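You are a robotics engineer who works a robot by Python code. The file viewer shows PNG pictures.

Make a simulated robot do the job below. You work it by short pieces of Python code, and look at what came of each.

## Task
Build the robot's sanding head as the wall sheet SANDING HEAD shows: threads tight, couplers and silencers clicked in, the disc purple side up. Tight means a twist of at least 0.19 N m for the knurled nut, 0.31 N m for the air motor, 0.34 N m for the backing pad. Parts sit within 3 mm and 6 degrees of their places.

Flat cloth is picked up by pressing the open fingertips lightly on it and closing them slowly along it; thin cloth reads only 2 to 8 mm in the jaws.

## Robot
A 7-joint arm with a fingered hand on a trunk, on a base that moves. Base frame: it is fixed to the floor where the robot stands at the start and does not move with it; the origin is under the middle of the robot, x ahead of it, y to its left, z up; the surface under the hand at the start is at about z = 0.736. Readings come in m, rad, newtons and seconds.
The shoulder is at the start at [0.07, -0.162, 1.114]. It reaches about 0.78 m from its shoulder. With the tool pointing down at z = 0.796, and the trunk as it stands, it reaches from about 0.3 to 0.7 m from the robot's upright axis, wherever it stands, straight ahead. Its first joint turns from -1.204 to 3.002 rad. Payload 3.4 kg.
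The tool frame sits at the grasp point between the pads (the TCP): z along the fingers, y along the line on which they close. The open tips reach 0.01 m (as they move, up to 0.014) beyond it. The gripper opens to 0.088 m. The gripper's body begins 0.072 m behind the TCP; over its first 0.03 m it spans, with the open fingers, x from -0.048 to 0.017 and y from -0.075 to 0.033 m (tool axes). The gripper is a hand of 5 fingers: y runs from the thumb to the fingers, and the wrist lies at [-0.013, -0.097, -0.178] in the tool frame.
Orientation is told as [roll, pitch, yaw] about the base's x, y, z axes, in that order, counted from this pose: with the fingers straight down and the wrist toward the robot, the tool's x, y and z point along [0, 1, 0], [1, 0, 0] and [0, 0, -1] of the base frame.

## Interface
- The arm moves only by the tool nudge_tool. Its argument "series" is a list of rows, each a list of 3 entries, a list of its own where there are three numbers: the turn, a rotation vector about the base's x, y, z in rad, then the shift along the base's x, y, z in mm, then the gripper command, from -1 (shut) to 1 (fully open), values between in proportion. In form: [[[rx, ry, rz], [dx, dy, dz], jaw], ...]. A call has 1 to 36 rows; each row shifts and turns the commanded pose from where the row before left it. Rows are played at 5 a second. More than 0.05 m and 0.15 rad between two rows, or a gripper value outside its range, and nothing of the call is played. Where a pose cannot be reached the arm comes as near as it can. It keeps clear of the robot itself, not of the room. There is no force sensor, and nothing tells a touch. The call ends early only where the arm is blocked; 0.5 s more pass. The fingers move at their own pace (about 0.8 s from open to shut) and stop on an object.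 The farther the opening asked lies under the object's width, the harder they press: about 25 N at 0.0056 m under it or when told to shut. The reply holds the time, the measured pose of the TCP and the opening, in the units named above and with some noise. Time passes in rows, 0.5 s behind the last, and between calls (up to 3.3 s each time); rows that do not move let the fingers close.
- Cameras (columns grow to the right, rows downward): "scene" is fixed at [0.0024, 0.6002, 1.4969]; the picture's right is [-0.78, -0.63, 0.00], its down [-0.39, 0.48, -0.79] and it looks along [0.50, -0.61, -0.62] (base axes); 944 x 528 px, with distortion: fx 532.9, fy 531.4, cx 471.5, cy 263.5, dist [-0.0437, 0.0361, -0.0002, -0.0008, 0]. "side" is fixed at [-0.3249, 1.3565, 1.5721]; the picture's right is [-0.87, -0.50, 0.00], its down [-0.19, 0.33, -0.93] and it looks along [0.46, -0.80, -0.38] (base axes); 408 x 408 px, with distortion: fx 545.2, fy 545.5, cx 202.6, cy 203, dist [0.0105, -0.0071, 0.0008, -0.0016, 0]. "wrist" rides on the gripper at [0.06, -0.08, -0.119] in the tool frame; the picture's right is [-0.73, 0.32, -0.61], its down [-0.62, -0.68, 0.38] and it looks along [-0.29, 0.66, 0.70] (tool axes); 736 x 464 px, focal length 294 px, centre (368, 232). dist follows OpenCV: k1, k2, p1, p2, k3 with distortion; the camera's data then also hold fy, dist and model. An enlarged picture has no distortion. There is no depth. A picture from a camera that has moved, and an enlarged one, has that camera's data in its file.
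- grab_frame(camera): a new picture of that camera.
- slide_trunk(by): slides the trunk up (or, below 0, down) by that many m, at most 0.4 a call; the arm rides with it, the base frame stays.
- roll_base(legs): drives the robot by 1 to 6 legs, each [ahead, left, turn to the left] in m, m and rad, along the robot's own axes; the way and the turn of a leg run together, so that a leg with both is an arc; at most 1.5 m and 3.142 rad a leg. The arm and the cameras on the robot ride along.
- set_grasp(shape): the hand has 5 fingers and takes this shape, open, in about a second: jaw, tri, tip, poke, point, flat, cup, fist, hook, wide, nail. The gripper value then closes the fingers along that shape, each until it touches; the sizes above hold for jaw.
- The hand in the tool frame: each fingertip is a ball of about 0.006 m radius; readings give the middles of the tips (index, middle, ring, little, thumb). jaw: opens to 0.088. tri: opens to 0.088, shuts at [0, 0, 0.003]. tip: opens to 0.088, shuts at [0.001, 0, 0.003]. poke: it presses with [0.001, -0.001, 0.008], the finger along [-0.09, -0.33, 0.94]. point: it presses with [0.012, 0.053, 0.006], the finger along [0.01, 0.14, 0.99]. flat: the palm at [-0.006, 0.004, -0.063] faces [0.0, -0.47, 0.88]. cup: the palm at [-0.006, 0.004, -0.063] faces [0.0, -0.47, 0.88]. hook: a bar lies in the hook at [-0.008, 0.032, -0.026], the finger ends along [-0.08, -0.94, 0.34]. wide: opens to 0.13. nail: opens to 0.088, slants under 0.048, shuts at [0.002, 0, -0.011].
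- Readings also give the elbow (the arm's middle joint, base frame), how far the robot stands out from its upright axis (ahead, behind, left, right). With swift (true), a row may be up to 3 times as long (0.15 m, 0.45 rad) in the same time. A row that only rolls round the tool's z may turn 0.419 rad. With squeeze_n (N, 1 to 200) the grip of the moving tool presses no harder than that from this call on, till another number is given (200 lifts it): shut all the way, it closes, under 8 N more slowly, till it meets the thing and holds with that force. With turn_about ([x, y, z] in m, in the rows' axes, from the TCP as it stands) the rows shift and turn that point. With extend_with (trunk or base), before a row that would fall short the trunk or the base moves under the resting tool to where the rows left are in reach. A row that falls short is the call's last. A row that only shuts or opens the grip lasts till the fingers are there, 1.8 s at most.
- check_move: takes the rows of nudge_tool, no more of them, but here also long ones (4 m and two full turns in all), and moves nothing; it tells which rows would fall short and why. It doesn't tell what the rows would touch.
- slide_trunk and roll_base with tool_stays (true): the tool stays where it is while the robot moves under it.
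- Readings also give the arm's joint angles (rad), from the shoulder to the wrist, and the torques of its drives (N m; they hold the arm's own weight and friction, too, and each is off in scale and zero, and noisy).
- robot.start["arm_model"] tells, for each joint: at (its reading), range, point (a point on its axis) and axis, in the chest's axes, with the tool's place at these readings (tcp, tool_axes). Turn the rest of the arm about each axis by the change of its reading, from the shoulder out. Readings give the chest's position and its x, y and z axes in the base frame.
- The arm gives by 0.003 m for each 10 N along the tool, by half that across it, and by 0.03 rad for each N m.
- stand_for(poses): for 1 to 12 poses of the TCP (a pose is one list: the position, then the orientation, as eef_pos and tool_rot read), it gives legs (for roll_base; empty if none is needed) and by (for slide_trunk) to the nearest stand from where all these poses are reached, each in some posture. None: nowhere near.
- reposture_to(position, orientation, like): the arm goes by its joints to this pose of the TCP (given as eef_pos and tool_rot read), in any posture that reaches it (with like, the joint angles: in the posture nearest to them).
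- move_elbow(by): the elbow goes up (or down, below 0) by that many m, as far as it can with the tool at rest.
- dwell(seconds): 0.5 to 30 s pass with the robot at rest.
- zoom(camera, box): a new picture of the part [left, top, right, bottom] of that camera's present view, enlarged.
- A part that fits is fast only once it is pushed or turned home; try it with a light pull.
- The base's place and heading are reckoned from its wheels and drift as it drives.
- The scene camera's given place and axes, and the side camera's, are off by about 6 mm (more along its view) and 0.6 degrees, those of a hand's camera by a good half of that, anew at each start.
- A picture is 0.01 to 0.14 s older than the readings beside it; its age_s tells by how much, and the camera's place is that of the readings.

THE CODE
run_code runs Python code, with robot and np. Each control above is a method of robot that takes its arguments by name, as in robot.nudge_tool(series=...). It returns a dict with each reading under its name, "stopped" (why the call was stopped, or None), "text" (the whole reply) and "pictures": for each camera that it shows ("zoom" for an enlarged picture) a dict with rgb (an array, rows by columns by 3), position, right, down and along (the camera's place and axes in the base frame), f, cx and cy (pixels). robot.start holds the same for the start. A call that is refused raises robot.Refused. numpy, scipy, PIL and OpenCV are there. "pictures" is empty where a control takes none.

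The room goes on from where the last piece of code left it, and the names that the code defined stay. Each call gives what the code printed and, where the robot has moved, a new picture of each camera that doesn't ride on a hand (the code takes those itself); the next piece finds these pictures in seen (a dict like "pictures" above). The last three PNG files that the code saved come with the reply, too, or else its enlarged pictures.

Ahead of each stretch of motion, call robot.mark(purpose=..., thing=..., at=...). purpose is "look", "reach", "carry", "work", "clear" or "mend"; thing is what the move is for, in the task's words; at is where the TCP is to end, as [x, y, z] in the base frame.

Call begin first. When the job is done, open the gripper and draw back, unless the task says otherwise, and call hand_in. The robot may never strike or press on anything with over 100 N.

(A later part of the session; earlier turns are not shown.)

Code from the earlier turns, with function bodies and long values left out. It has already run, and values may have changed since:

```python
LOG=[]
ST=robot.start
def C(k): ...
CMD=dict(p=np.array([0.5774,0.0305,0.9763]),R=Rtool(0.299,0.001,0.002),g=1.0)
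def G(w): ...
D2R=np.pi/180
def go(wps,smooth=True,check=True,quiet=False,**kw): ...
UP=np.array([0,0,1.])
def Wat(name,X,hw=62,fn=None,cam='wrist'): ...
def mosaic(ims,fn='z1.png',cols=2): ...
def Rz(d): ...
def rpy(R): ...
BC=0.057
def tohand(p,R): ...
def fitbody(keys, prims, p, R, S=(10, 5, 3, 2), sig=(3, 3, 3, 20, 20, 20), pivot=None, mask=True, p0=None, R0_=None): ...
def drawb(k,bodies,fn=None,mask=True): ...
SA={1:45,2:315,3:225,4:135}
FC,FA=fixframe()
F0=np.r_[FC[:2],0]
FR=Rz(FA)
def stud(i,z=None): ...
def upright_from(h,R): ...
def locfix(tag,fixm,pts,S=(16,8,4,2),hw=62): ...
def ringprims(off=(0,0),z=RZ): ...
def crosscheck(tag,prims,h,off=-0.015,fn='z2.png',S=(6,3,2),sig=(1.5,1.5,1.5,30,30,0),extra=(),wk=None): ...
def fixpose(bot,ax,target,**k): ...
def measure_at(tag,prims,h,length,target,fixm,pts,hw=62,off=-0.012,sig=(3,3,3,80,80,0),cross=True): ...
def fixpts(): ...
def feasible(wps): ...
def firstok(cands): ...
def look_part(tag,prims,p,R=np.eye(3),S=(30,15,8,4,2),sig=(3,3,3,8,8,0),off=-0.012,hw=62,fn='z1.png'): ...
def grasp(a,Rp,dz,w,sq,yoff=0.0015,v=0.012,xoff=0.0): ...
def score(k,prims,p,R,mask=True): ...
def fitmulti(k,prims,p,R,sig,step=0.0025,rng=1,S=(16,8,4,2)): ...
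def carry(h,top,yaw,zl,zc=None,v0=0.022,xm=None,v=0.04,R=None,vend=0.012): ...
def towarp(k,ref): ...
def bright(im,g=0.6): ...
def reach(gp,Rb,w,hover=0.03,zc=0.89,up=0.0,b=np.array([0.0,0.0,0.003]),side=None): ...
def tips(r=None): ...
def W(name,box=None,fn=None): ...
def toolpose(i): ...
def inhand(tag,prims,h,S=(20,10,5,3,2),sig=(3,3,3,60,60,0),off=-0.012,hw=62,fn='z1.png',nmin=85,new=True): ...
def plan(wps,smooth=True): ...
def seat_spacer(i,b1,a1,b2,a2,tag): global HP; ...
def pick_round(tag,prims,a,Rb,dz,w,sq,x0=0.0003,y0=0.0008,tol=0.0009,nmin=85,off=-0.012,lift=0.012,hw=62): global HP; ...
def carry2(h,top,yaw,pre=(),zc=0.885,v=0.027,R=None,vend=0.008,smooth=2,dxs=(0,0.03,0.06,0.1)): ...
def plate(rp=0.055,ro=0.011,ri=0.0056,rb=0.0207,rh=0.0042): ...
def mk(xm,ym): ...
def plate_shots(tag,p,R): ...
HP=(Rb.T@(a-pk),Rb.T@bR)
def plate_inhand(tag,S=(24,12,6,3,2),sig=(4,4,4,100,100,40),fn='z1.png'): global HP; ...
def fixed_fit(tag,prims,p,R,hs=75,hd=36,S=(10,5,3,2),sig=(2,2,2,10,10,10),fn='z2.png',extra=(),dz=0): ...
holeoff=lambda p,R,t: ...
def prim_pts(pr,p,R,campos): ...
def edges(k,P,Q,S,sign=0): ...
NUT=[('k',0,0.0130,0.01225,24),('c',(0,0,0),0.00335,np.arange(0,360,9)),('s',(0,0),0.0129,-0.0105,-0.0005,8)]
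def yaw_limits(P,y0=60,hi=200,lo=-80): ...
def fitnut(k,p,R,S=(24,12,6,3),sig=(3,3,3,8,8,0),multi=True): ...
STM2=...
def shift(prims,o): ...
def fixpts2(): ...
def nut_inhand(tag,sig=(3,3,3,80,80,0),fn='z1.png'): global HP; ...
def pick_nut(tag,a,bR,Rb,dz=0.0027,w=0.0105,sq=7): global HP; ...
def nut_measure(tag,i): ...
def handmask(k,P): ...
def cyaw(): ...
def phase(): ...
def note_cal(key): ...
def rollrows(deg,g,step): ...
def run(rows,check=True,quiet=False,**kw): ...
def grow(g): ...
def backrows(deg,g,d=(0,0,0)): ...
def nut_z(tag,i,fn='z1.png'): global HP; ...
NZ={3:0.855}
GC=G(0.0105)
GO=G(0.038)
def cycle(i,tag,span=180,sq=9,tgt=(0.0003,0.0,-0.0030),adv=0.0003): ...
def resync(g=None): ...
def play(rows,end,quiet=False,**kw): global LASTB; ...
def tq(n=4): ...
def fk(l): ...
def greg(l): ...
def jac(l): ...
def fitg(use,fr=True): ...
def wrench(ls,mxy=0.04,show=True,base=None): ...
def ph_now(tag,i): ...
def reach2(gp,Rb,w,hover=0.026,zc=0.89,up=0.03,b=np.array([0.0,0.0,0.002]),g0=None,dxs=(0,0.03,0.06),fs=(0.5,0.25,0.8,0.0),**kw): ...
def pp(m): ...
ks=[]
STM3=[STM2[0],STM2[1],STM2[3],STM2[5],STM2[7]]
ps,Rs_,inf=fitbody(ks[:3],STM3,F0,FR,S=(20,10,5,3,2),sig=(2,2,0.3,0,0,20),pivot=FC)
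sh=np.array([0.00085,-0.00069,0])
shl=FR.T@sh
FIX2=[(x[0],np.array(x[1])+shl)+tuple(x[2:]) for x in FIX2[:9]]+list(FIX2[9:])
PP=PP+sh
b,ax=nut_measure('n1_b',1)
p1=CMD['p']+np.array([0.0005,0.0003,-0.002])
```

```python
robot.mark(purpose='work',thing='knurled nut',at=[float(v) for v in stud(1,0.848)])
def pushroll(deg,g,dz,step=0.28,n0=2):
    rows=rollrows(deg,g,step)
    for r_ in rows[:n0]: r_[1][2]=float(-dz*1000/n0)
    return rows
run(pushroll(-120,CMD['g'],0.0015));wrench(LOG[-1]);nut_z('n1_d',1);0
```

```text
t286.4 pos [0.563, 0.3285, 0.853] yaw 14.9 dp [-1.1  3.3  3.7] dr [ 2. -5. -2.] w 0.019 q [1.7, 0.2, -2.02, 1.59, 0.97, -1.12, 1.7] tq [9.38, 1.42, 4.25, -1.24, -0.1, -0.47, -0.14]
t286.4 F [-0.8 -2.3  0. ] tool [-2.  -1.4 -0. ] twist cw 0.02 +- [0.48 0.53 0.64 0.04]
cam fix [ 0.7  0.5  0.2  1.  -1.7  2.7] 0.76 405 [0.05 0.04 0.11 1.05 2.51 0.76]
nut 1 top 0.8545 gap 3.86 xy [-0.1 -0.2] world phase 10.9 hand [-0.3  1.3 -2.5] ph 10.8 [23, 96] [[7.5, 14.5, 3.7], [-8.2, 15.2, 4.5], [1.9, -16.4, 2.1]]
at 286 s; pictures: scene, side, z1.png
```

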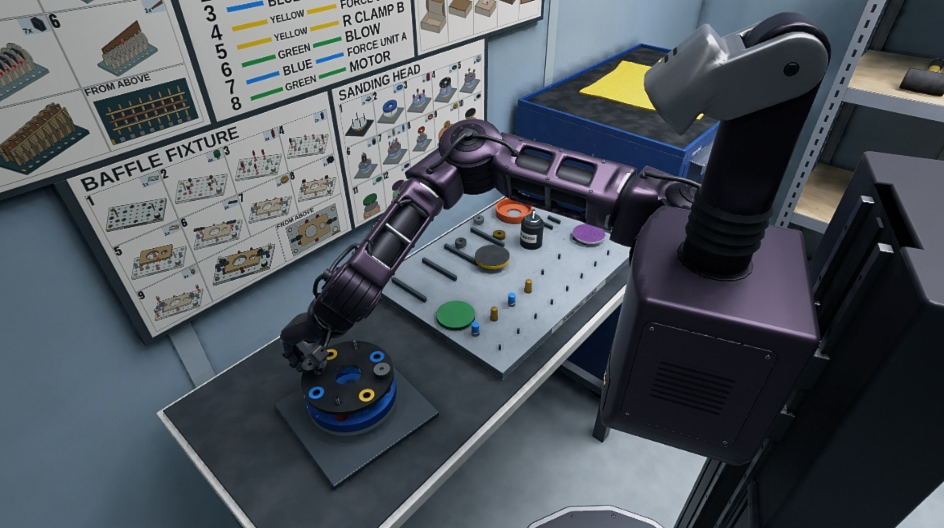

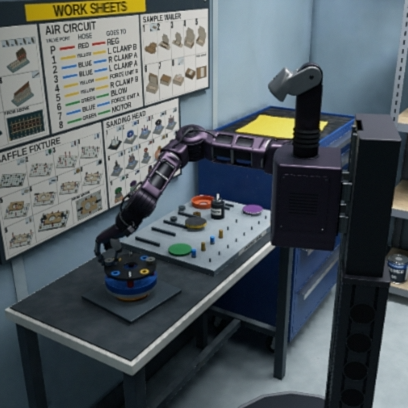

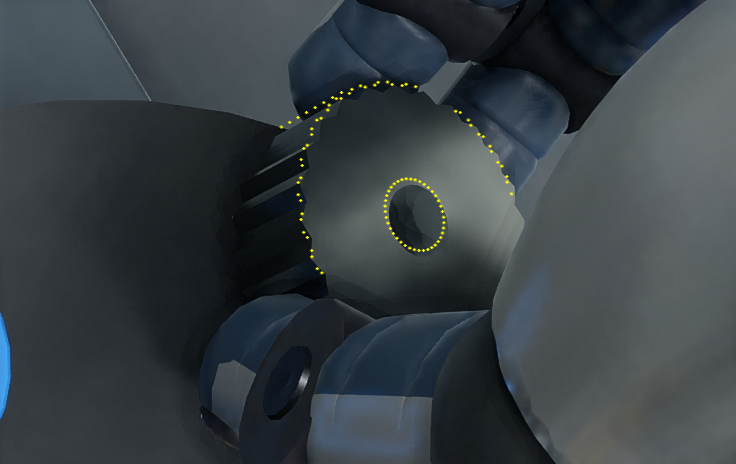

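```python
def nut_z(tag,i,fn='z1.png',new=True):
    global HP
    z0=NZ.get(i,0.855);p=stud(i,z0)
    if new:
        W('_f');ks=locfix(tag,FIX2,fixpts2()[:5]);Wat(tag,p-0.006*UP)
    a,b,sc=fitnut(tag,p,np.eye(3),S=(16,8,4,3),sig=(1,1,1,0,0,0))
    o=C(tag)['position'];d=(a-o)/np.linalg.norm(a-o);t=((p-o)[:2]@d[:2])/(d[:2]@d[:2]);a2=o+t*d
    HP=tohand(a2,b);NZ[i]=a2[2]
    print('nut',i,'top %.4f (free %.4f)'%(a2[2],a[2]),'xy',np.round((a2-p)[:2]*1000,1),'world phase %.1f'%(rpy(b)[2]%15),'hand',np.round(HP[0]*1000,1),[int(x) for x in sc],tips())
    if fn: drawb(tag,[(NUT,a,b)],fn)
    return a2
def cyc(i,tag,hi,lo,sq=9,g=None,push=0.0,tgt=-0.0030,dxy=(0,0)):
    g=GC if g is None else g
    d=np.array([dxy[0],dxy[1],np.clip(-(HP[0][2]-tgt)-0.0002,-0.0015,0.0015)]);z0=NZ[i]
    run(backrows(hi-cyaw(),GO,d)+grow(g)+pushroll(lo-hi,g,push),squeeze_n=sq);a=nut_z(tag,i);w=wrench(LOG[-1]);print('   descent %.2f'%((z0-a[2])*1000));return (z0-a[2])*1000,-w[5]
nut_z('n1_d',1,new=False)
cyc(1,'n1_e',135,-2,push=0.0012);0
```

```text
nut 1 top 0.8547 (free 0.8550) xy [-0.3 -0.8] world phase 6.2 hand [-0.8  0.9 -2.7] [83, 97] [[7.5, 14.5, 3.7], [-8.2, 15.2, 4.5], [1.9, -16.4, 2.1]]
t293.8 pos [0.5635, 0.3277, 0.8484] yaw -2.2 dp [-0.6  2.5  0.8] dr [-1. -2. -4.] w 0.0168 q [1.72, 0.08, -2.09, 1.5, 1.09, -1.24, 1.95] tq [9.6, -0.72, 4.69, -0.62, -0.07, 0.41, -0.04]
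cam fix [ 0.6  0.9 -0.   5.9 -3.1  3.7] 0.7 509 [0.04 0.05 0.13 1.05 2.34 0.52]
nut 1 top 0.8546 (free 0.8549) xy [-0.3 -0.5] world phase 8.8 hand [ 1.1  0.1 -5.3] [100, 104] [[8.0, 13.8, 4.1], [-8.1, 13.5, 3.3], [-0.5, -16.9, 1.6]]
t293.8 F [-1.8  2.1 -1.3] tool [ 2.  -1.9  1.3] twist cw -0.01 +- [0.46 0.46 0.63 0.04]
   descent 0.09
at 294 s; pictures: scene, side, z1.png
```

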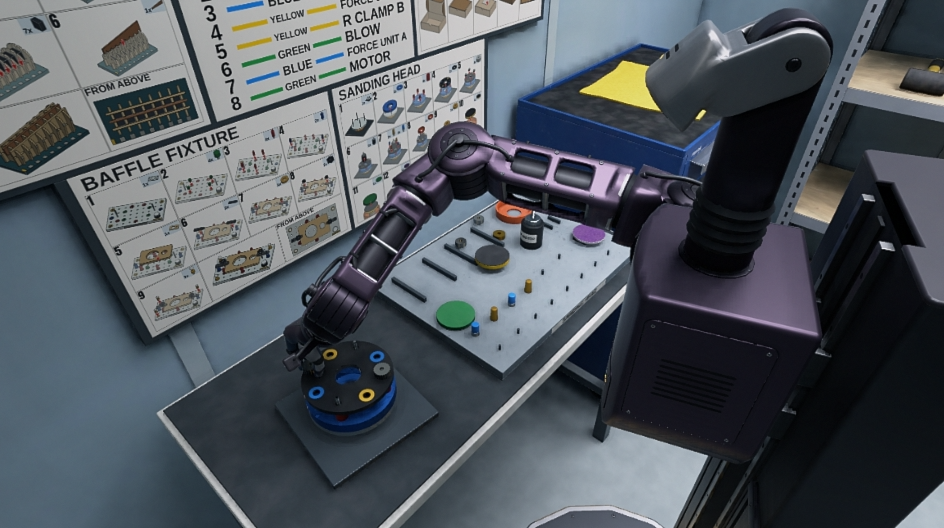

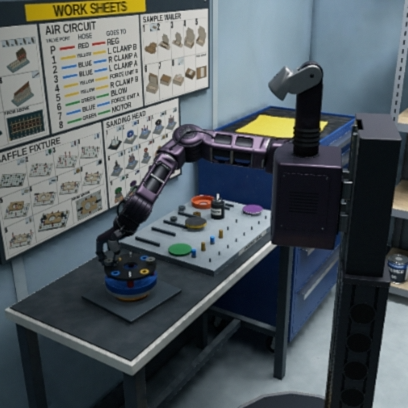

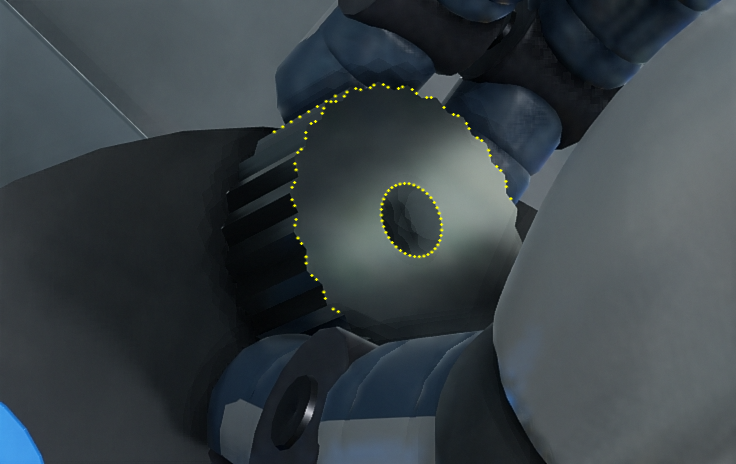

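```python
cyc(1,'n1_f',135,-2,push=0.0006);0
```

```text
t300.4 pos [0.5636, 0.3287, 0.8495] yaw -2.2 dp [-0.5  3.5  1. ] dr [-1. -2. -4.] w 0.0199 q [1.73, 0.08, -2.09, 1.5, 1.09, -1.24, 1.95] tq [10.36, 1.16, 4.83, -2.13, -0.53, -0.06, -0.01]
cam fix [ 0.6  0.4  0.2  2.  -6.1 11.3] 0.76 504 [0.04 0.05 0.12 0.99 1.72 0.51]
nut 1 top 0.8541 (free 0.8546) xy [-0.4 -0.5] world phase 0.7 hand [ 0.6  0.9 -4.1] [91, 105] [[7.7, 15.7, 2.7], [-7.0, 15.6, 3.6], [-0.4, -16.4, 2.1]]
t300.4 F [0.7 1.2 0.6] tool [ 1.2  0.6 -0.6] twist cw 0.03 +- [0.46 0.46 0.63 0.04]
   descent 0.49
at 300 s; pictures: scene, side, z1.png
```

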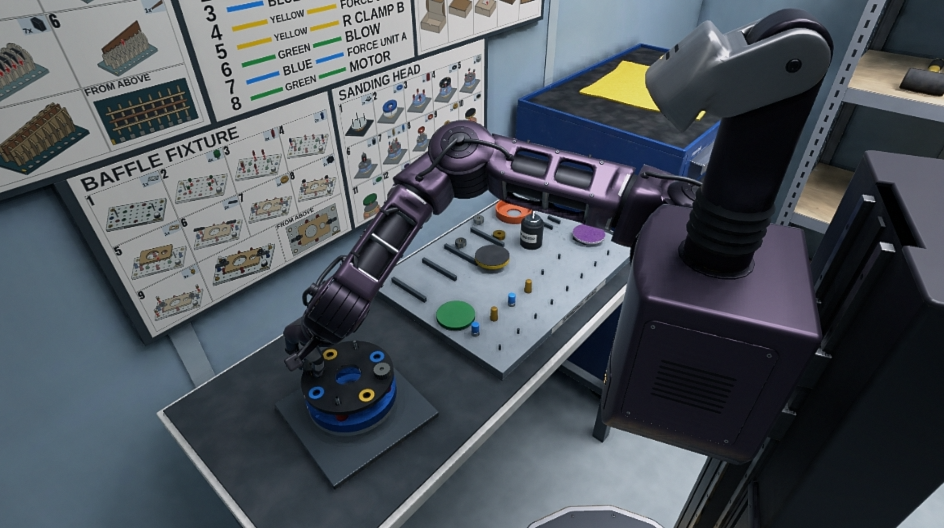

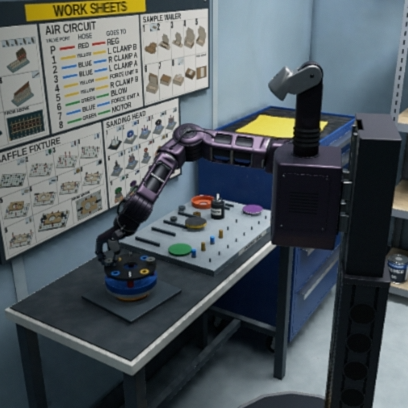

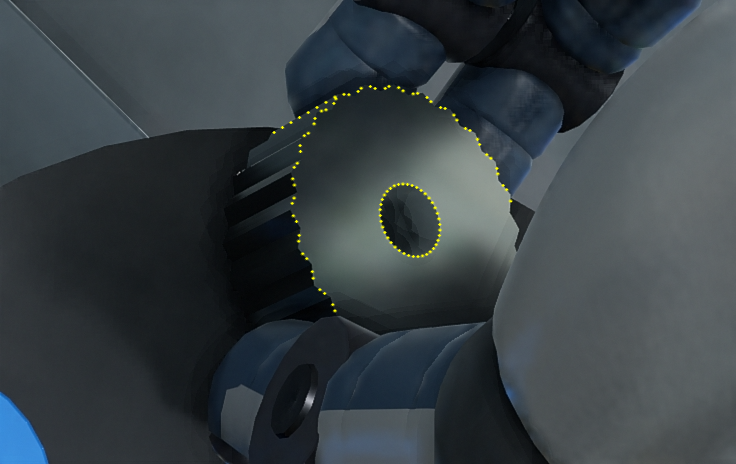

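```python
def rundown(i,hi,lo,zstop=0.8514,nmax=10):
    low=0
    for k in range(nmax):
        if NZ[i]<zstop: break
        d,t=cyc(i,'n%d_r'%i,hi,lo)
        low=low+1 if d<0.15 else 0
        if low>=2 or t>0.16 or ST['joint angles'][5]<-1.405: print('halt');break
rundown(1,135,-9)
```

```text
t307.6 pos [0.564, 0.3282, 0.8497] yaw -9.1 dp [-0.1  3.   0.4] dr [-5. -1. -1.] w 0.0194 q [1.74, 0.03, -2.12, 1.45, 1.16, -1.28, 2.03] tq [10.09, 0.96, 3.66, -2.22, -0.4, -0.24, -0.02]
cam fix [ 0.   1.9 -1.   5.4 -6.7  7. ] 0.74 563 [0.04 0.06 0.13 1.14 2.1  0.46]
nut 1 top 0.8540 (free 0.8544) xy [-0.4 -0.4] world phase 11.4 hand [ 0.9  0.4 -3.5] [91, 104] [[6.5, 15.3, 3.7], [-7.6, 13.7, 2.7], [-1.3, -15.5, 1.6]]
t307.6 F [ 1.2  0.2 -1. ] tool [0.4 1.1 1. ] twist cw 0.05 +- [0.46 0.44 0.62 0.04]
   descent 0.12
t314.9 pos [0.5622, 0.3273, 0.8505] yaw -9.0 dp [-1.9  2.1  0.8] dr [-2. -5.  0.] w 0.0184 q [1.75, 0.03, -2.12, 1.46, 1.16, -1.28, 2.04] tq [10.99, 1.12, 3.82, -2.76, -0.6, -0.23, -0.05]
cam fix [-0.   1.6  0.8  5.5 -2.1  2.4] 0.72 573 [0.04 0.05 0.13 1.03 1.95 0.47]
nut 1 top 0.8534 (free 0.8534) xy [-0.3 -0.4] world phase 5.1 hand [ 1.1  0.9 -2.4] [89, 100] [[6.4, 15.4, 2.9], [-8.5, 15.1, 2.0], [0.2, -16.4, 2.9]]
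t314.9 F [1.9 0.3 0.1] tool [ 0.6  1.9 -0.1] twist cw -0.00 +- [0.46 0.44 0.62 0.04]
   descent 0.57
t322.1 pos [0.5624, 0.3267, 0.8488] yaw -8.9 dp [-1.7  1.5 -0. ] dr [-3. -1.  1.] w 0.0201 q [1.72, 0.04, -2.09, 1.46, 1.14, -1.3, 2.03] tq [10.47, -1.15, 5.18, -2.03, -0.62, 0.39, 0.07]
cam fix [ 0.8  0.1  0.3  2.9 -3.7  1.3] 0.68 573 [0.03 0.05 0.12 1.22 2.36 0.49]
nut 1 top 0.8529 (free 0.8530) xy [-0.4 -0.4] world phase 13.4 hand [ 2.3  1.  -3.1] [99, 108] [[8.1, 16.2, 3.1], [-6.8, 15.1, 3.1], [1.1, -16.6, 1.7]]
t322.1 F [ 0.8  3.7 -0.1] tool [3.8 0.2 0.1] twist cw 0.05 +- [0.46 0.44 0.62 0.04]
   descent 0.54
t329.6 pos [0.5638, 0.3289, 0.85] yaw -9.1 dp [-0.3  3.7  1.3] dr [-3. -1. -1.] w 0.0175 q [1.73, 0.04, -2.09, 1.45, 1.15, -1.3, 2.02] tq [10.23, 0.11, 4.18, -1.3, -0.09, -0.39, -0.13]
cam fix [ 0.1  1.1 -0.5  3.4 -2.9  3.7] 0.7 558 [0.04 0.06 0.15 1.05 2.2  0.52]
nut 1 top 0.8524 (free 0.8525) xy [-0.4 -0.4] world phase 2.0 hand [ 0.8 -0.2 -2.8] [90, 98] [[8.5, 13.3, 2.3], [-7.9, 14.1, 3.3], [0.4, -17.0, 2.8]]
t329.6 F [-1.8 -1.2  1.2] tool [-1.4 -1.6 -1.2] twist cw -0.01 +- [0.45 0.44 0.62 0.04]
   descent 0.42
t337.0 pos [0.5631, 0.3283, 0.8492] yaw -9.1 dp [-1.   3.1  0.8] dr [ 2. -2. -2.] w 0.0181 q [1.74, 0.04, -2.12, 1.46, 1.16, -1.28, 2.04] tq [9.9, 0.12, 4.22, -1.91, -0.26, -0.09, -0.02]
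cam fix [ 0.3  1.   0.   0.9 -6.4  8.7] 0.7 562 [0.03 0.05 0.12 0.95 1.85 0.48]
nut 1 top 0.8521 (free 0.8525) xy [-0.4 -0.5] world phase 5.9 hand [ 1.2 -0.2 -3. ] [94, 102] [[7.9, 13.5, 4.0], [-6.9, 14.1, 3.4], [0.4, -17.0, 2.8]]
t337.0 F [-0.2  0.8 -0.4] tool [ 0.8 -0.3  0.4] twist cw 0.06 +- [0.46 0.44 0.62 0.04]
   descent 0.34
t344.5 pos [0.563, 0.3283, 0.8492] yaw -8.9 dp [-1.1  3.1  1. ] dr [-0.  1.  2.] w 0.0189 q [1.72, 0.04, -2.09, 1.45, 1.14, -1.3, 2.02] tq [9.72, -0.1, 4.49, -1.97, -0.38, -0.02, 0.0]
cam fix [ 0.2  1.  -0.2  2.5 -1.4  6. ] 0.69 560 [0.03 0.05 0.13 1.03 2.1  0.47]
nut 1 top 0.8516 (free 0.8516) xy [-0.4 -0.4] world phase 13.5 hand [ 1.3  0.  -2.7] [96, 105] [[7.3, 14.4, 3.8], [-7.9, 13.5, 2.9], [-0.7, -17.5, 2.0]]
t344.5 F [ 0.4  1.5 -0.6] tool [1.5 0.1 0.6] twist cw 0.05 +- [0.46 0.44 0.62 0.04]
   descent 0.55
t352.4 pos [0.5641, 0.3291, 0.8476] yaw -9.0 dp [ 0.   3.9 -0.1] dr [-4. -1.  0.] w 0.0183 q [1.76, 0.02, -2.15, 1.45, 1.18, -1.26, 2.04] tq [10.6, 2.8, 4.16, -2.66, -0.52, -0.42, -0.06]
cam fix [ 0.2  1.1  0.4  4.4 -4.3  2.1] 0.72 565 [0.03 0.05 0.12 0.87 1.67 0.48]
nut 1 top 0.8515 (free 0.8518) xy [-0.4 -0.4] world phase 4.3 hand [ 0.1  0.3 -2.7] [89, 101] [[6.3, 14.3, 4.5], [-6.7, 14.8, 2.1], [-1.2, -16.1, 2.1]]
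t352.4 F [ 0.8 -0.3  1.5] tool [-0.2  0.8 -1.5] twist cw 0.02 +- [0.46 0.44 0.63 0.04]
   descent 0.04
t359.9 pos [0.5642, 0.3293, 0.848] yaw -9.1 dp [0.1 4.1 0.8] dr [-2. -2. -1.] w 0.0174 q [1.75, 0.03, -2.13, 1.45, 1.17, -1.27, 2.03] tq [10.21, 1.71, 3.73, -2.27, -0.39, -0.58, 0.01]
cam fix [ 0.   0.4 -0.3  5.1 -5.3  5.8] 0.69 558 [0.03 0.05 0.12 1.01 1.87 0.48]
nut 1 top 0.8511 (free 0.8516) xy [-0.5 -0.5] world phase 3.4 hand [-0.1  0.  -2. ] [87, 97] [[7.3, 12.5, 3.7], [-6.7, 14.8, 2.1], [-1.2, -16.3, 2.2]]
t359.9 F [ 0.7 -0.9  0.5] tool [-0.8  0.8 -0.5] twist cw 0.12 +- [0.46 0.44 0.62 0.04]
   descent 0.41
at 360 s; pictures: scene, side, z1.png
```

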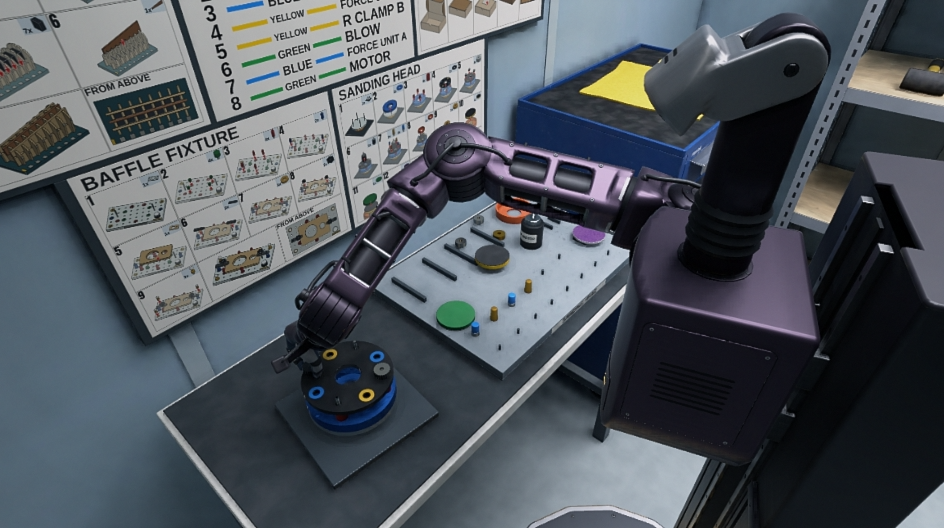

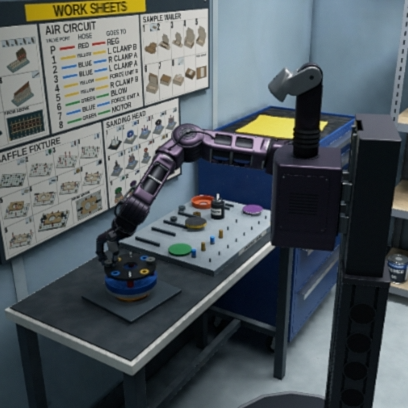

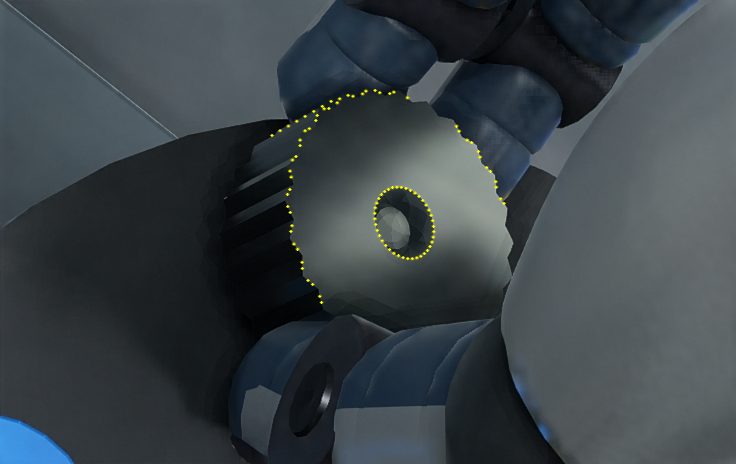

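```python
def tighten(i,hi,lo,first=45,step=18,goal=0.28):
    d=np.array([0,0,np.clip(-(HP[0][2]+0.003)-0.0002,-0.0015,0.0015)])
    run(backrows(hi-cyaw(),GO,d)+grow(-1)+rollrows(-first,-1,0.2),squeeze_n=30)
    while True:
        nut_z('n%d_t'%i,i);t=-wrench(LOG[-1])[5]
        if t>=goal or cyaw()-step<lo: return t
        run(rollrows(-step,-1,0.2))
t=tighten(1,90,-10)
```

```text
t365.3 pos [0.5739, 0.3227, 0.8473] yaw 44.0 dp [ 9.8 -2.5  1.2] dr [ -3. -15. -18.] w 0.007 q [1.68, 0.33, -2.02, 1.58, 1.01, -0.75, 1.14] tq [7.44, -13.91, 8.11, 6.79, 1.67, 3.29, 0.26]
cam fix [1.  0.8 0.3 2.4 0.4 4.7] 0.7 645 [0.04 0.04 0.08 1.55 1.99 0.41]
nut 1 top 0.8500 (free 0.8507) xy [ 0.1 -0.6] world phase 12.3 hand [11.6 -2.7 -3.3] [107, 122] [[3.1, 7.7, 2.9], [-6.3, 3.5, 0.0], [-2.2, 1.1, -2.6]]
t365.3 F [-16.9   9.7  -0.1] tool [18.7 -5.4 -0.2] twist cw -0.21 +- [0.52 0.71 0.72 0.04]
t366.4 pos [0.5746, 0.3245, 0.8485] yaw 26.2 dp [10.5 -0.7  2.4] dr [  4. -11. -13.] w 0.0 q [1.65, 0.28, -1.97, 1.6, 0.92, -1.0, 1.48] tq [6.61, -13.76, 7.37, 6.9, 2.0, 3.02, 0.11]
cam fix [ 1.6 -0.4  0.1  6.4 -0.2  3.3] 0.76 453 [0.06 0.04 0.12 1.99 2.68 0.99]
nut 1 top 0.8503 (free 0.8510) xy [-0.1 -0.8] world phase 12.3 hand [ 9.3 -7.  -2.4] [113, 136] [[8.3, 7.0, 4.3], [-8.1, 3.1, 1.2], [-5.3, 2.4, -2.2]]
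t366.4 F [-18.5   7.9  -0.6] tool [ 15.3 -13.1   0.4] twist cw -0.17 +- [0.5  0.59 0.66 0.04]
t367.4 pos [0.5747, 0.324, 0.8486] yaw 8.5 dp [10.6 -1.2  2.5] dr [  4. -16.  -8.] w 0.0 q [1.65, 0.2, -1.96, 1.56, 0.94, -1.22, 1.75] tq [6.9, -13.89, 8.67, 6.01, 1.9, 2.92, 0.0]
cam fix [ 0.9  0.4  0.6  0.7 -1.6  2.4] 0.68 414 [0.03 0.04 0.1  1.14 2.84 0.66]
nut 1 top 0.8509 (free 0.8515) xy [-0.4 -0.9] world phase 12.0 hand [ 7.2 -9.5 -2.4] [105, 133] [[8.6, 3.8, 3.8], [-6.2, 4.1, 2.0], [-5.0, 3.6, -2.0]]
t367.4 F [-18.7   9.3   1.1] tool [ 12.  -17.1  -1.5] twist cw -0.14 +- [0.48 0.5  0.62 0.04]
t368.4 pos [0.5749, 0.3223, 0.848] yaw -9.8 dp [10.8 -2.9  1.9] dr [ -4. -10. -14.] w 0.0 q [1.72, 0.05, -2.1, 1.44, 1.13, -1.3, 2.02] tq [7.38, -15.33, 10.49, 5.29, 2.06, 3.11, -0.15]
cam fix [-0.9  2.1 -0.8  3.9 -4.4  5.6] 0.76 453 [0.05 0.06 0.19 1.52 3.01 0.58]
nut 1 top 0.8511 (free 0.8510) xy [-0.5 -0.5] world phase 12.2 hand [  5.1 -12.1  -3. ] [107, 125] [[7.2, 1.6, 2.4], [-6.5, 4.8, 2.3], [-5.0, 3.6, -2.0]]
t368.4 F [-20.9  12.    2.4] tool [  8.3 -22.6  -2.8] twist cw -0.14 +- [0.46 0.44 0.61 0.04]
at 368 s; pictures: scene, side, z1.png
```

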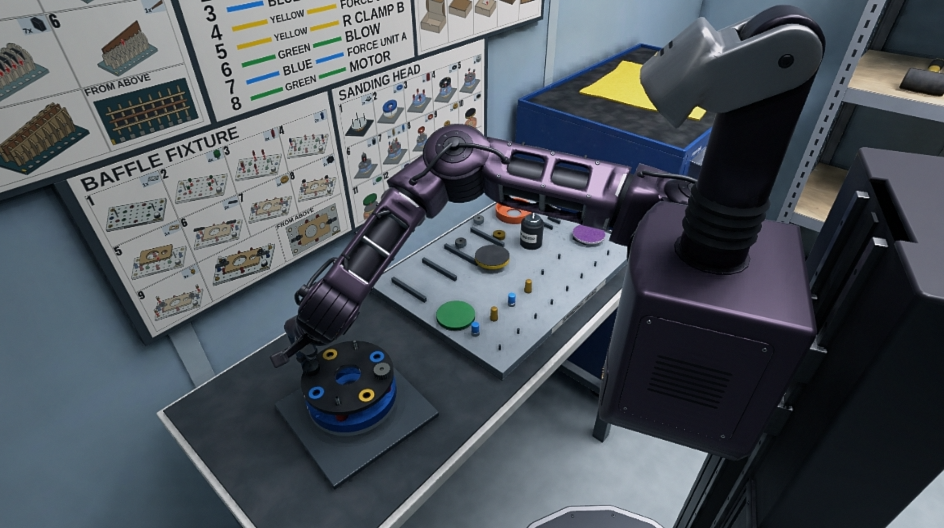

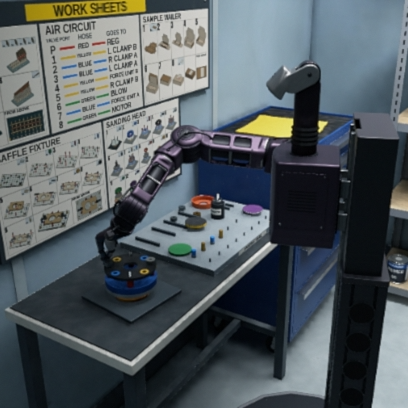

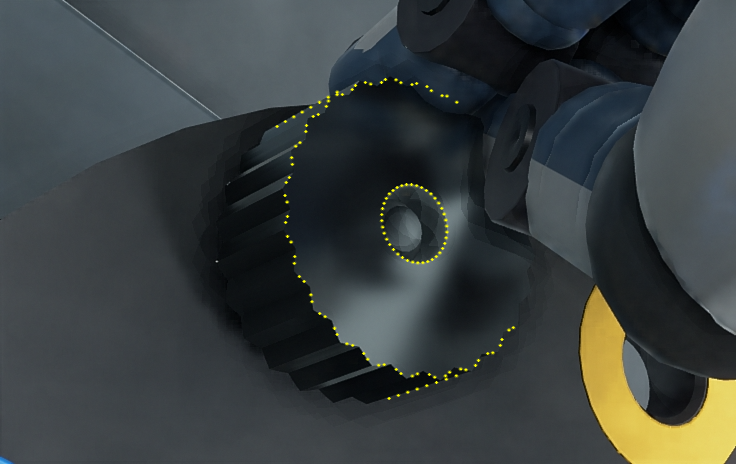

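```python
robot.mark(purpose='mend',thing='knurled nut',at=[float(v) for v in stud(1,0.848)])
pc=CMD['p'].copy();e=np.array([0.0128,-0.0082,0]);z=0.018*UP
go([dict(p=pc+e,n=1),dict(p=pc+e+z,n=2),dict(p=pc+e*0.8+z+0.002*UP,yaw=0,g=GO,n=1),dict(p=pc+z,yaw=80,w=0.14)],smooth=False,squeeze_n=9)
wrench(LOG[-1]);a=nut_z('n1_m',1);print(note_cal('fix'))
```

```text
Traceback (most recent call last):
  File "code120", line 3, in <module>
    go([dict(p=pc+e,n=1),dict(p=pc+e+z,n=2),dict(p=pc+e*0.8+z+0.002*UP,yaw=0,g=GO,n=1),dict(p=pc+z,yaw=80,w=0.14)],smooth=False,squeeze_n=9)
    ~~^^^^^^^^^^^^^^^^^^^^^^^^^^^^^^^^^^^^^^^^^^^^^^^^^^^^^^^^^^^^^^^^^^^^^^^^^^^^^^^^^^^^^^^^^^^^^^^^^^^^^^^^^^^^^^^^^^^^^^^^^^^^^^^^^^^^^^
  File "code18", line 44, in go
    return play(rows,end,quiet,**kw)
  File "code91", line 10, in play
    r=upd(robot.nudge_tool(series=rows[i:i+36],**kw),False)
          ~~~~~~~~~~~~~~~~^^^^^^^^^^^^^^^^^^^^^^^^^^
Refused: row 4 steps farther than a row can; nothing moved
at 368 s; pictures: scene, side
```

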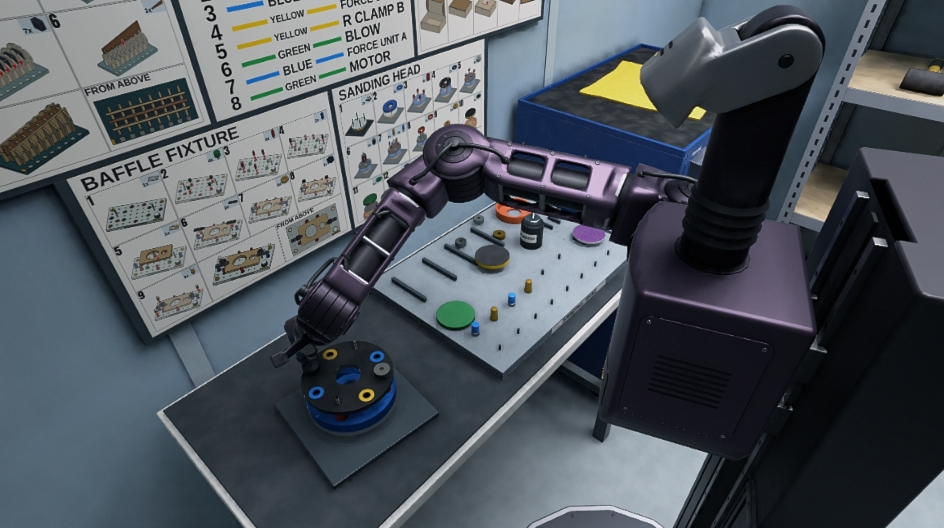

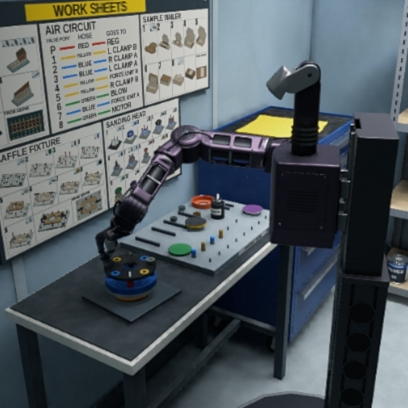

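```python
go([dict(p=pc+e,n=1),dict(p=pc+e+z,n=2),dict(p=pc+e*0.8+z+0.002*UP,yaw=-3,g=GO,n=1),dict(p=pc+z,yaw=80,w=0.14)],smooth=False,squeeze_n=9)
wrench(LOG[-1]);a=nut_z('n1_m',1);print(note_cal('fix'),ST['robot x, y, heading'],ST['chest position'],ST['chest axes'])
for l in LOG[-8:]: print(l['clock'],l['robot x, y, heading'],l['chest position'],l['chest axes'][0])
```

```text
t371.9 pos [0.5642, 0.3289, 0.8645] yaw 80.1 dp [0.1 3.7 0.4] dr [ 5. -1.  2.] w 0.0374 q [1.63, 0.37, -1.91, 1.4, 1.78, -0.62, -0.16] tq [10.56, 0.0, 5.28, -0.93, -0.02, 0.53, -0.04]
t371.9 F [ 0.4  0.3 -0.3] tool [-0.3  0.3  0.3] twist cw 0.05 +- [0.42 0.72 0.64 0.05]
cam fix [ 1.3  0.  -1.   2.5 -2.9  1. ] 0.72 960 [0.04 0.04 0.05 1.07 0.99 0.32]
nut 1 top 0.8496 (free 0.8511) xy [ 0.2 -0.2] world phase 12.2 hand [ 0.7  0.7 15.1] [121, 136] [[6.7, 24.8, 3.5], [-6.6, 25.7, 2.7], [0.1, -25.9, 3.4]]
[0.0019 0.0041 0.0007] [0.036, 0.1275, 0.299] [0.0402, 0.1281, 1.1103] [[0.9558, 0.294, -0.0012], [-0.294, 0.9558, 0.0011], [0.0015, -0.0007, 1.0]]
344.5 [0.036, 0.1275, 0.299] [0.0395, 0.1265, 1.1105] [0.9558, 0.2939, -0.0009]
352.4 [0.036, 0.1275, 0.299] [0.0399, 0.1277, 1.1075] [0.9558, 0.294, -0.0013]
359.9 [0.036, 0.1275, 0.299] [0.0404, 0.1282, 1.1055] [0.9558, 0.294, -0.0013]
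365.3 [0.0363, 0.1274, 0.299] [0.0433, 0.1254, 1.1094] [0.956, 0.2932, -0.0042]
366.4 [0.036, 0.1276, 0.299] [0.0435, 0.1258, 1.1093] [0.9558, 0.2939, -0.0047]
367.4 [0.036, 0.1275, 0.299] [0.0445, 0.1252, 1.1062] [0.9559, 0.2938, -0.0046]
368.4 [0.0361, 0.1275, 0.299] [0.0447, 0.1255, 1.1102] [0.9559, 0.2936, -0.0046]
371.9 [0.036, 0.1275, 0.299] [0.0402, 0.1281, 1.1103] [0.9558, 0.294, -0.0012]
at 372 s; pictures: scene, side, z1.png
```

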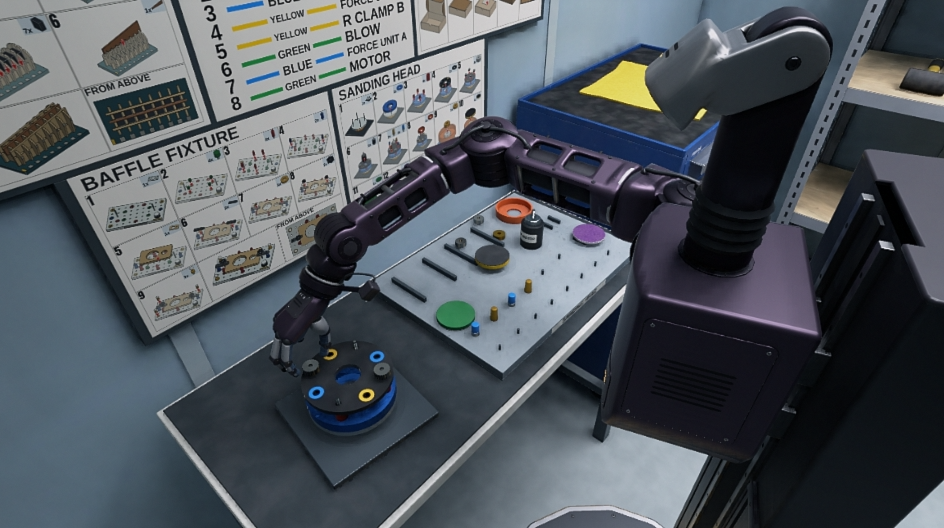

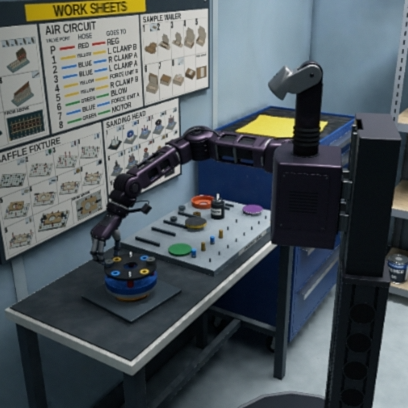

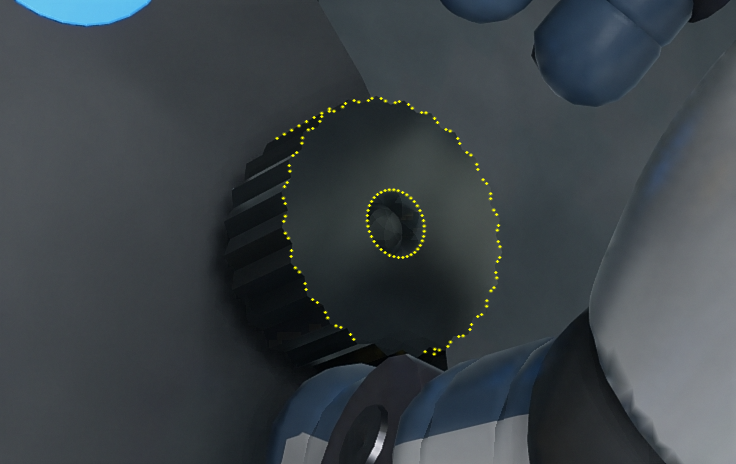

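```python
print(BC,SA);BC=0.05657
FIX2=FIX2[:9]+[(x[0],np.r_[np.array(x[1][:2])*0.04/0.0403,x[1][2]])+tuple(x[2:]) for x in FIX2[9:]];STM2=FIX2[9:]
ZN=0.8507
def nut_seated(tag,i,fn='z1.png',new=True):
    # nut at known height: xy from the ray
    global HP
    p=stud(i,ZN)
    if new:
        W('_f');ks=locfix(tag,FIX2,fixpts2()[:5]);Wat(tag,p-0.006*UP)
    a,b,sc=fitnut(tag,p,np.eye(3),S=(16,8,4,3),sig=(1,1,1,0,0,0))
    o=C(tag)['position'];d=a-o;a2=o+d*(ZN-o[2])/d[2];HP=tohand(a2,b)
    print('nut',i,'free z %.4f'%a[2],'xy',np.round((a2-p)[:2]*1000,1),'world phase %.1f'%(rpy(b)[2]%15),'hand',np.round(HP[0]*1000,1),[int(x) for x in sc],tips())
    if fn: drawb(tag,[(NUT,a,b)],fn)
    return a2
nut_seated('n1_m',1,new=False)
TG=np.array([-0.0018,0.0008,-0.0032]);GT=G(0.004)
d=CMD['R']@(HP[0]-TG);go([dict(p=CMD['p']+d,v=0.009)],quiet=True);nut_seated('n1_n',1)
robot.mark(purpose='work',thing='knurled nut',at=[float(v) for v in stud(1,0.848)])
def aboutrows(deg,g,off,d=np.zeros(3),step=0.13):
    # roll about a vertical axis that lies at 'off' in the tool frame
    n=int(np.ceil(abs(deg)*D2R/step));R=CMD['R'].copy();rows=[]
    for k in range(n):
        R2=Rz(deg/n)@R;s=(R-R2)@np.r_[off[:2],0]+d/n;R=R2;rows.append([[0.,0.,float(deg*D2R/n)],[float(x*1000) for x in s],float(g)])
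    return rows
if abs(HP[0][0]-TG[0])<0.001:
    run(grow(GT)+aboutrows(-20,GT,TG),squeeze_n=30);nut_seated('n1_o',1);wrench(LOG[-1])
```

```text
0.057 {1: 45, 2: 315, 3: 225, 4: 135}
nut 1 free z 0.8511 xy [-0.  -0.5] world phase 12.2 hand [ 1.2  0.  14.1] [121, 136] [[6.7, 24.8, 3.5], [-6.6, 25.7, 2.7], [0.1, -25.9, 3.4]]
cam fix [ 2.7  1.7 -0.5  2.7 -3.6 -0.5] 0.69 889 [0.03 0.03 0.05 0.94 0.93 0.32]
nut 1 free z 0.8509 xy [-0.  -0.6] world phase 12.2 hand [-1.2  1.8 -2.5] [111, 123] [[6.7, 24.8, 3.5], [-6.6, 25.7, 2.7], [0.1, -25.9, 3.4]]
t374.8 pos [0.5587, 0.3301, 0.848] yaw 60.3 dp [-2.2  4.5  1.2] dr [4. 0. 5.] w 0.0146 q [1.75, 0.31, -2.15, 1.54, 1.3, -0.49, 0.74] tq [11.7, 2.39, 4.44, -3.64, -0.51, 0.04, -0.05]
cam fix [ 0.5 -0.1 -0.   2.4  3.   6.4] 0.75 691 [0.04 0.03 0.06 1.27 2.   0.42]
nut 1 free z 0.8507 xy [-0.  -0.6] world phase 11.3 hand [-3.7  1.2 -2.9] [76, 81] [[6.4, 11.4, 2.8], [-4.9, 16.1, 2.8], [-5.7, -13.3, 1.9]]
t374.8 F [ 4.5 -0.6  0.4] tool [-4.2  1.7 -0.4] twist cw 0.16 +- [0.54 0.8  0.8  0.04]
at 375 s; pictures: scene, side, z1.png
```

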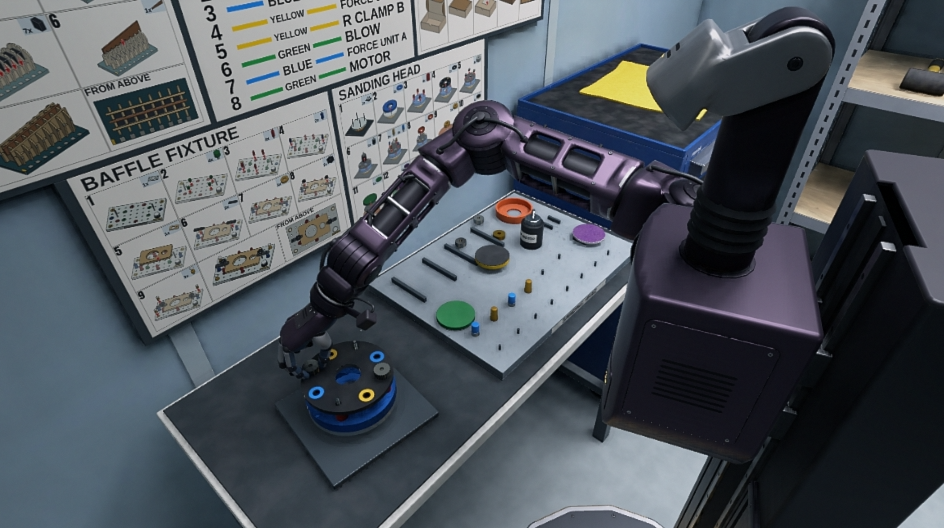

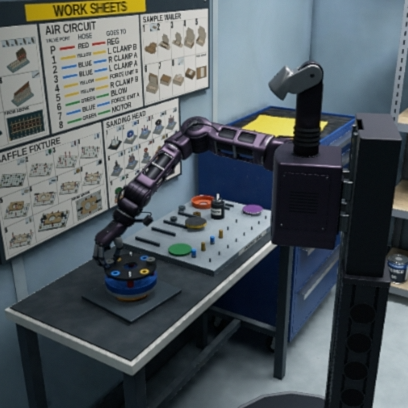

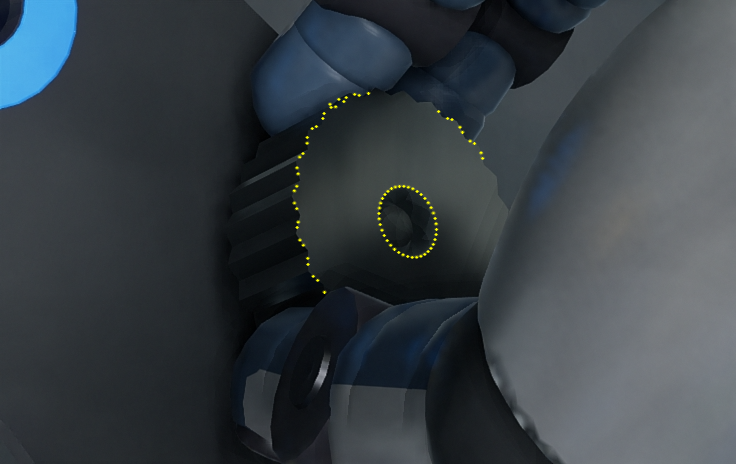

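```python
run(aboutrows(-12,GT,TG));nut_seated('n1_p',1);wrench(LOG[-1]);0
```

```text
t375.7 pos [0.5608, 0.3294, 0.848] yaw 48.2 dp [-0.2  3.4  1.2] dr [6. 1. 4.] w 0.0129 q [1.73, 0.3, -2.11, 1.59, 1.08, -0.65, 1.11] tq [11.04, 2.58, 5.3, -3.1, -0.51, -0.33, -0.01]
cam fix [ 1.   0.6 -0.1  1.9  2.3  2.4] 0.71 612 [0.04 0.04 0.07 1.63 2.15 0.43]
nut 1 free z 0.8507 xy [-0.1 -0.5] world phase 3.4 hand [-2.5  1.1 -2.7] [77, 85] [[7.1, 11.2, 2.8], [-1.8, 16.7, 3.2], [-4.4, -14.2, 2.5]]
t375.7 F [ 2.9 -1.2  2. ] tool [-3.   1.1 -2. ] twist cw 0.17 +- [0.52 0.74 0.77 0.04]
at 376 s; pictures: scene, side, z1.png
```

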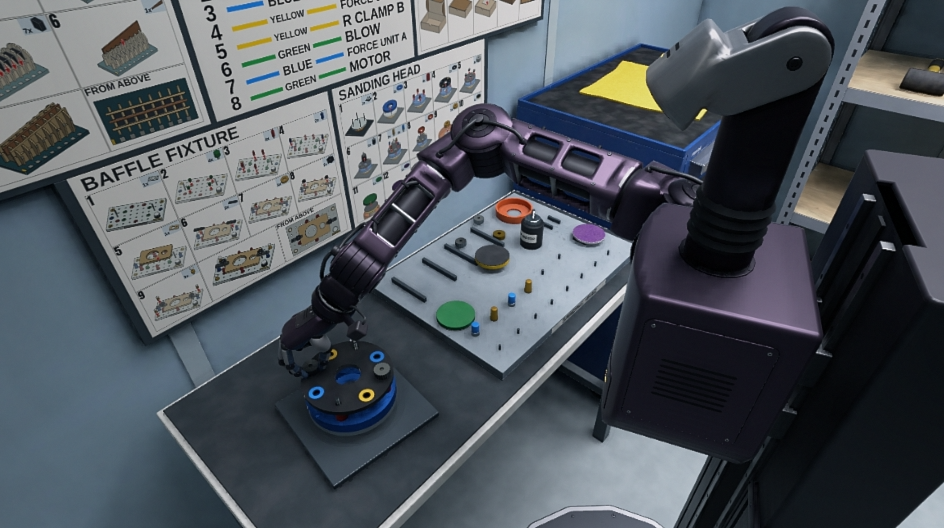

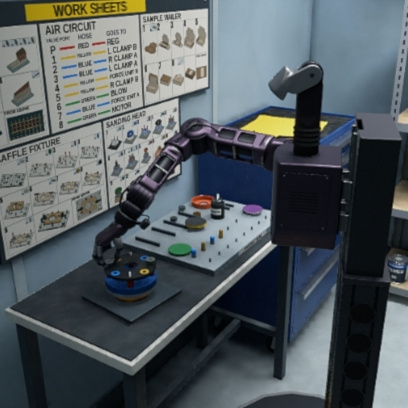

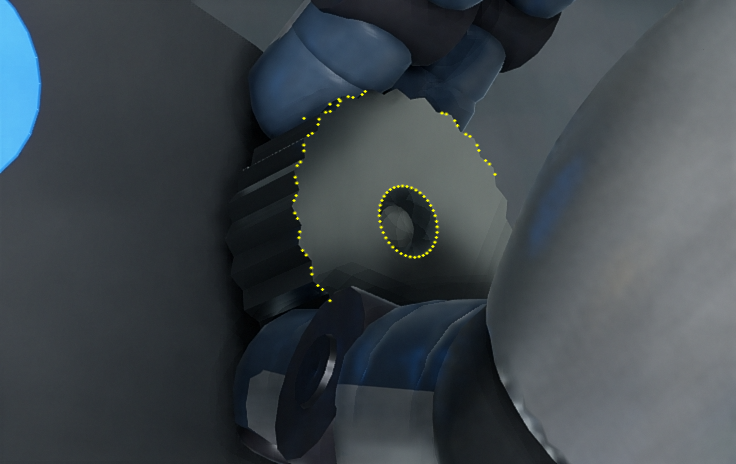

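```python
run(aboutrows(-12,GT,TG,d=CMD['R']@np.array([0.0005,0,0])));nut_seated('n1_q',1);wrench(LOG[-1]);0
```

```text
t376.6 pos [0.5657, 0.3328, 0.8483] yaw 35.9 dp [4.9 6.1 1.5] dr [ 4. -5. -2.] w 0.0128 q [1.74, 0.26, -2.09, 1.6, 1.0, -0.81, 1.38] tq [9.02, -0.52, 4.28, 1.08, 0.55, -0.22, -0.09]
cam fix [ 1.2  0.7 -0.6  2.  -3.7  1.8] 0.76 445 [0.05 0.04 0.1  1.92 2.48 0.48]
Traceback (most recent call last):
  File "code81", line 24, in fitnut
    a,b,inf=fitbody([k],NUT0,p,R,S=S,sig=sig);s0=score(k,NUT0[1:2],a,b)
            ~~~~~~~^^^^^^^^^^^^^^^^^^^^^^^^^^
  File "code36", line 50, in fitbody
    so=least_squares(res,y[free]);y[free]=so.x
  File "code36", line 49, in res
    e=eres(x);return np.r_[np.sign(e)*np.sqrt(np.log1p((e/fs)**2))*0.35,x/sig[free]]
  File "code36", line 47, in eres
    return np.concatenate([((np.atleast_2d(proj(cams[k],p2+L@R2.T))-f)*nn).sum(1) for k,L,f,nn in E])
           ~~~~~~~~~~~~~~^^^^^^^^^^^^^^^^^^^^^^^^^^^^^^^^^^^^^^^^^^^^^^^^^^^^^^^^^^^^^^^^^^^^^^^^^^^^
ValueError: need at least one array to concatenate
at 377 s; pictures: scene, side, 1639_zoom.png, 1641_zoom.png, 1643_zoom.png
```

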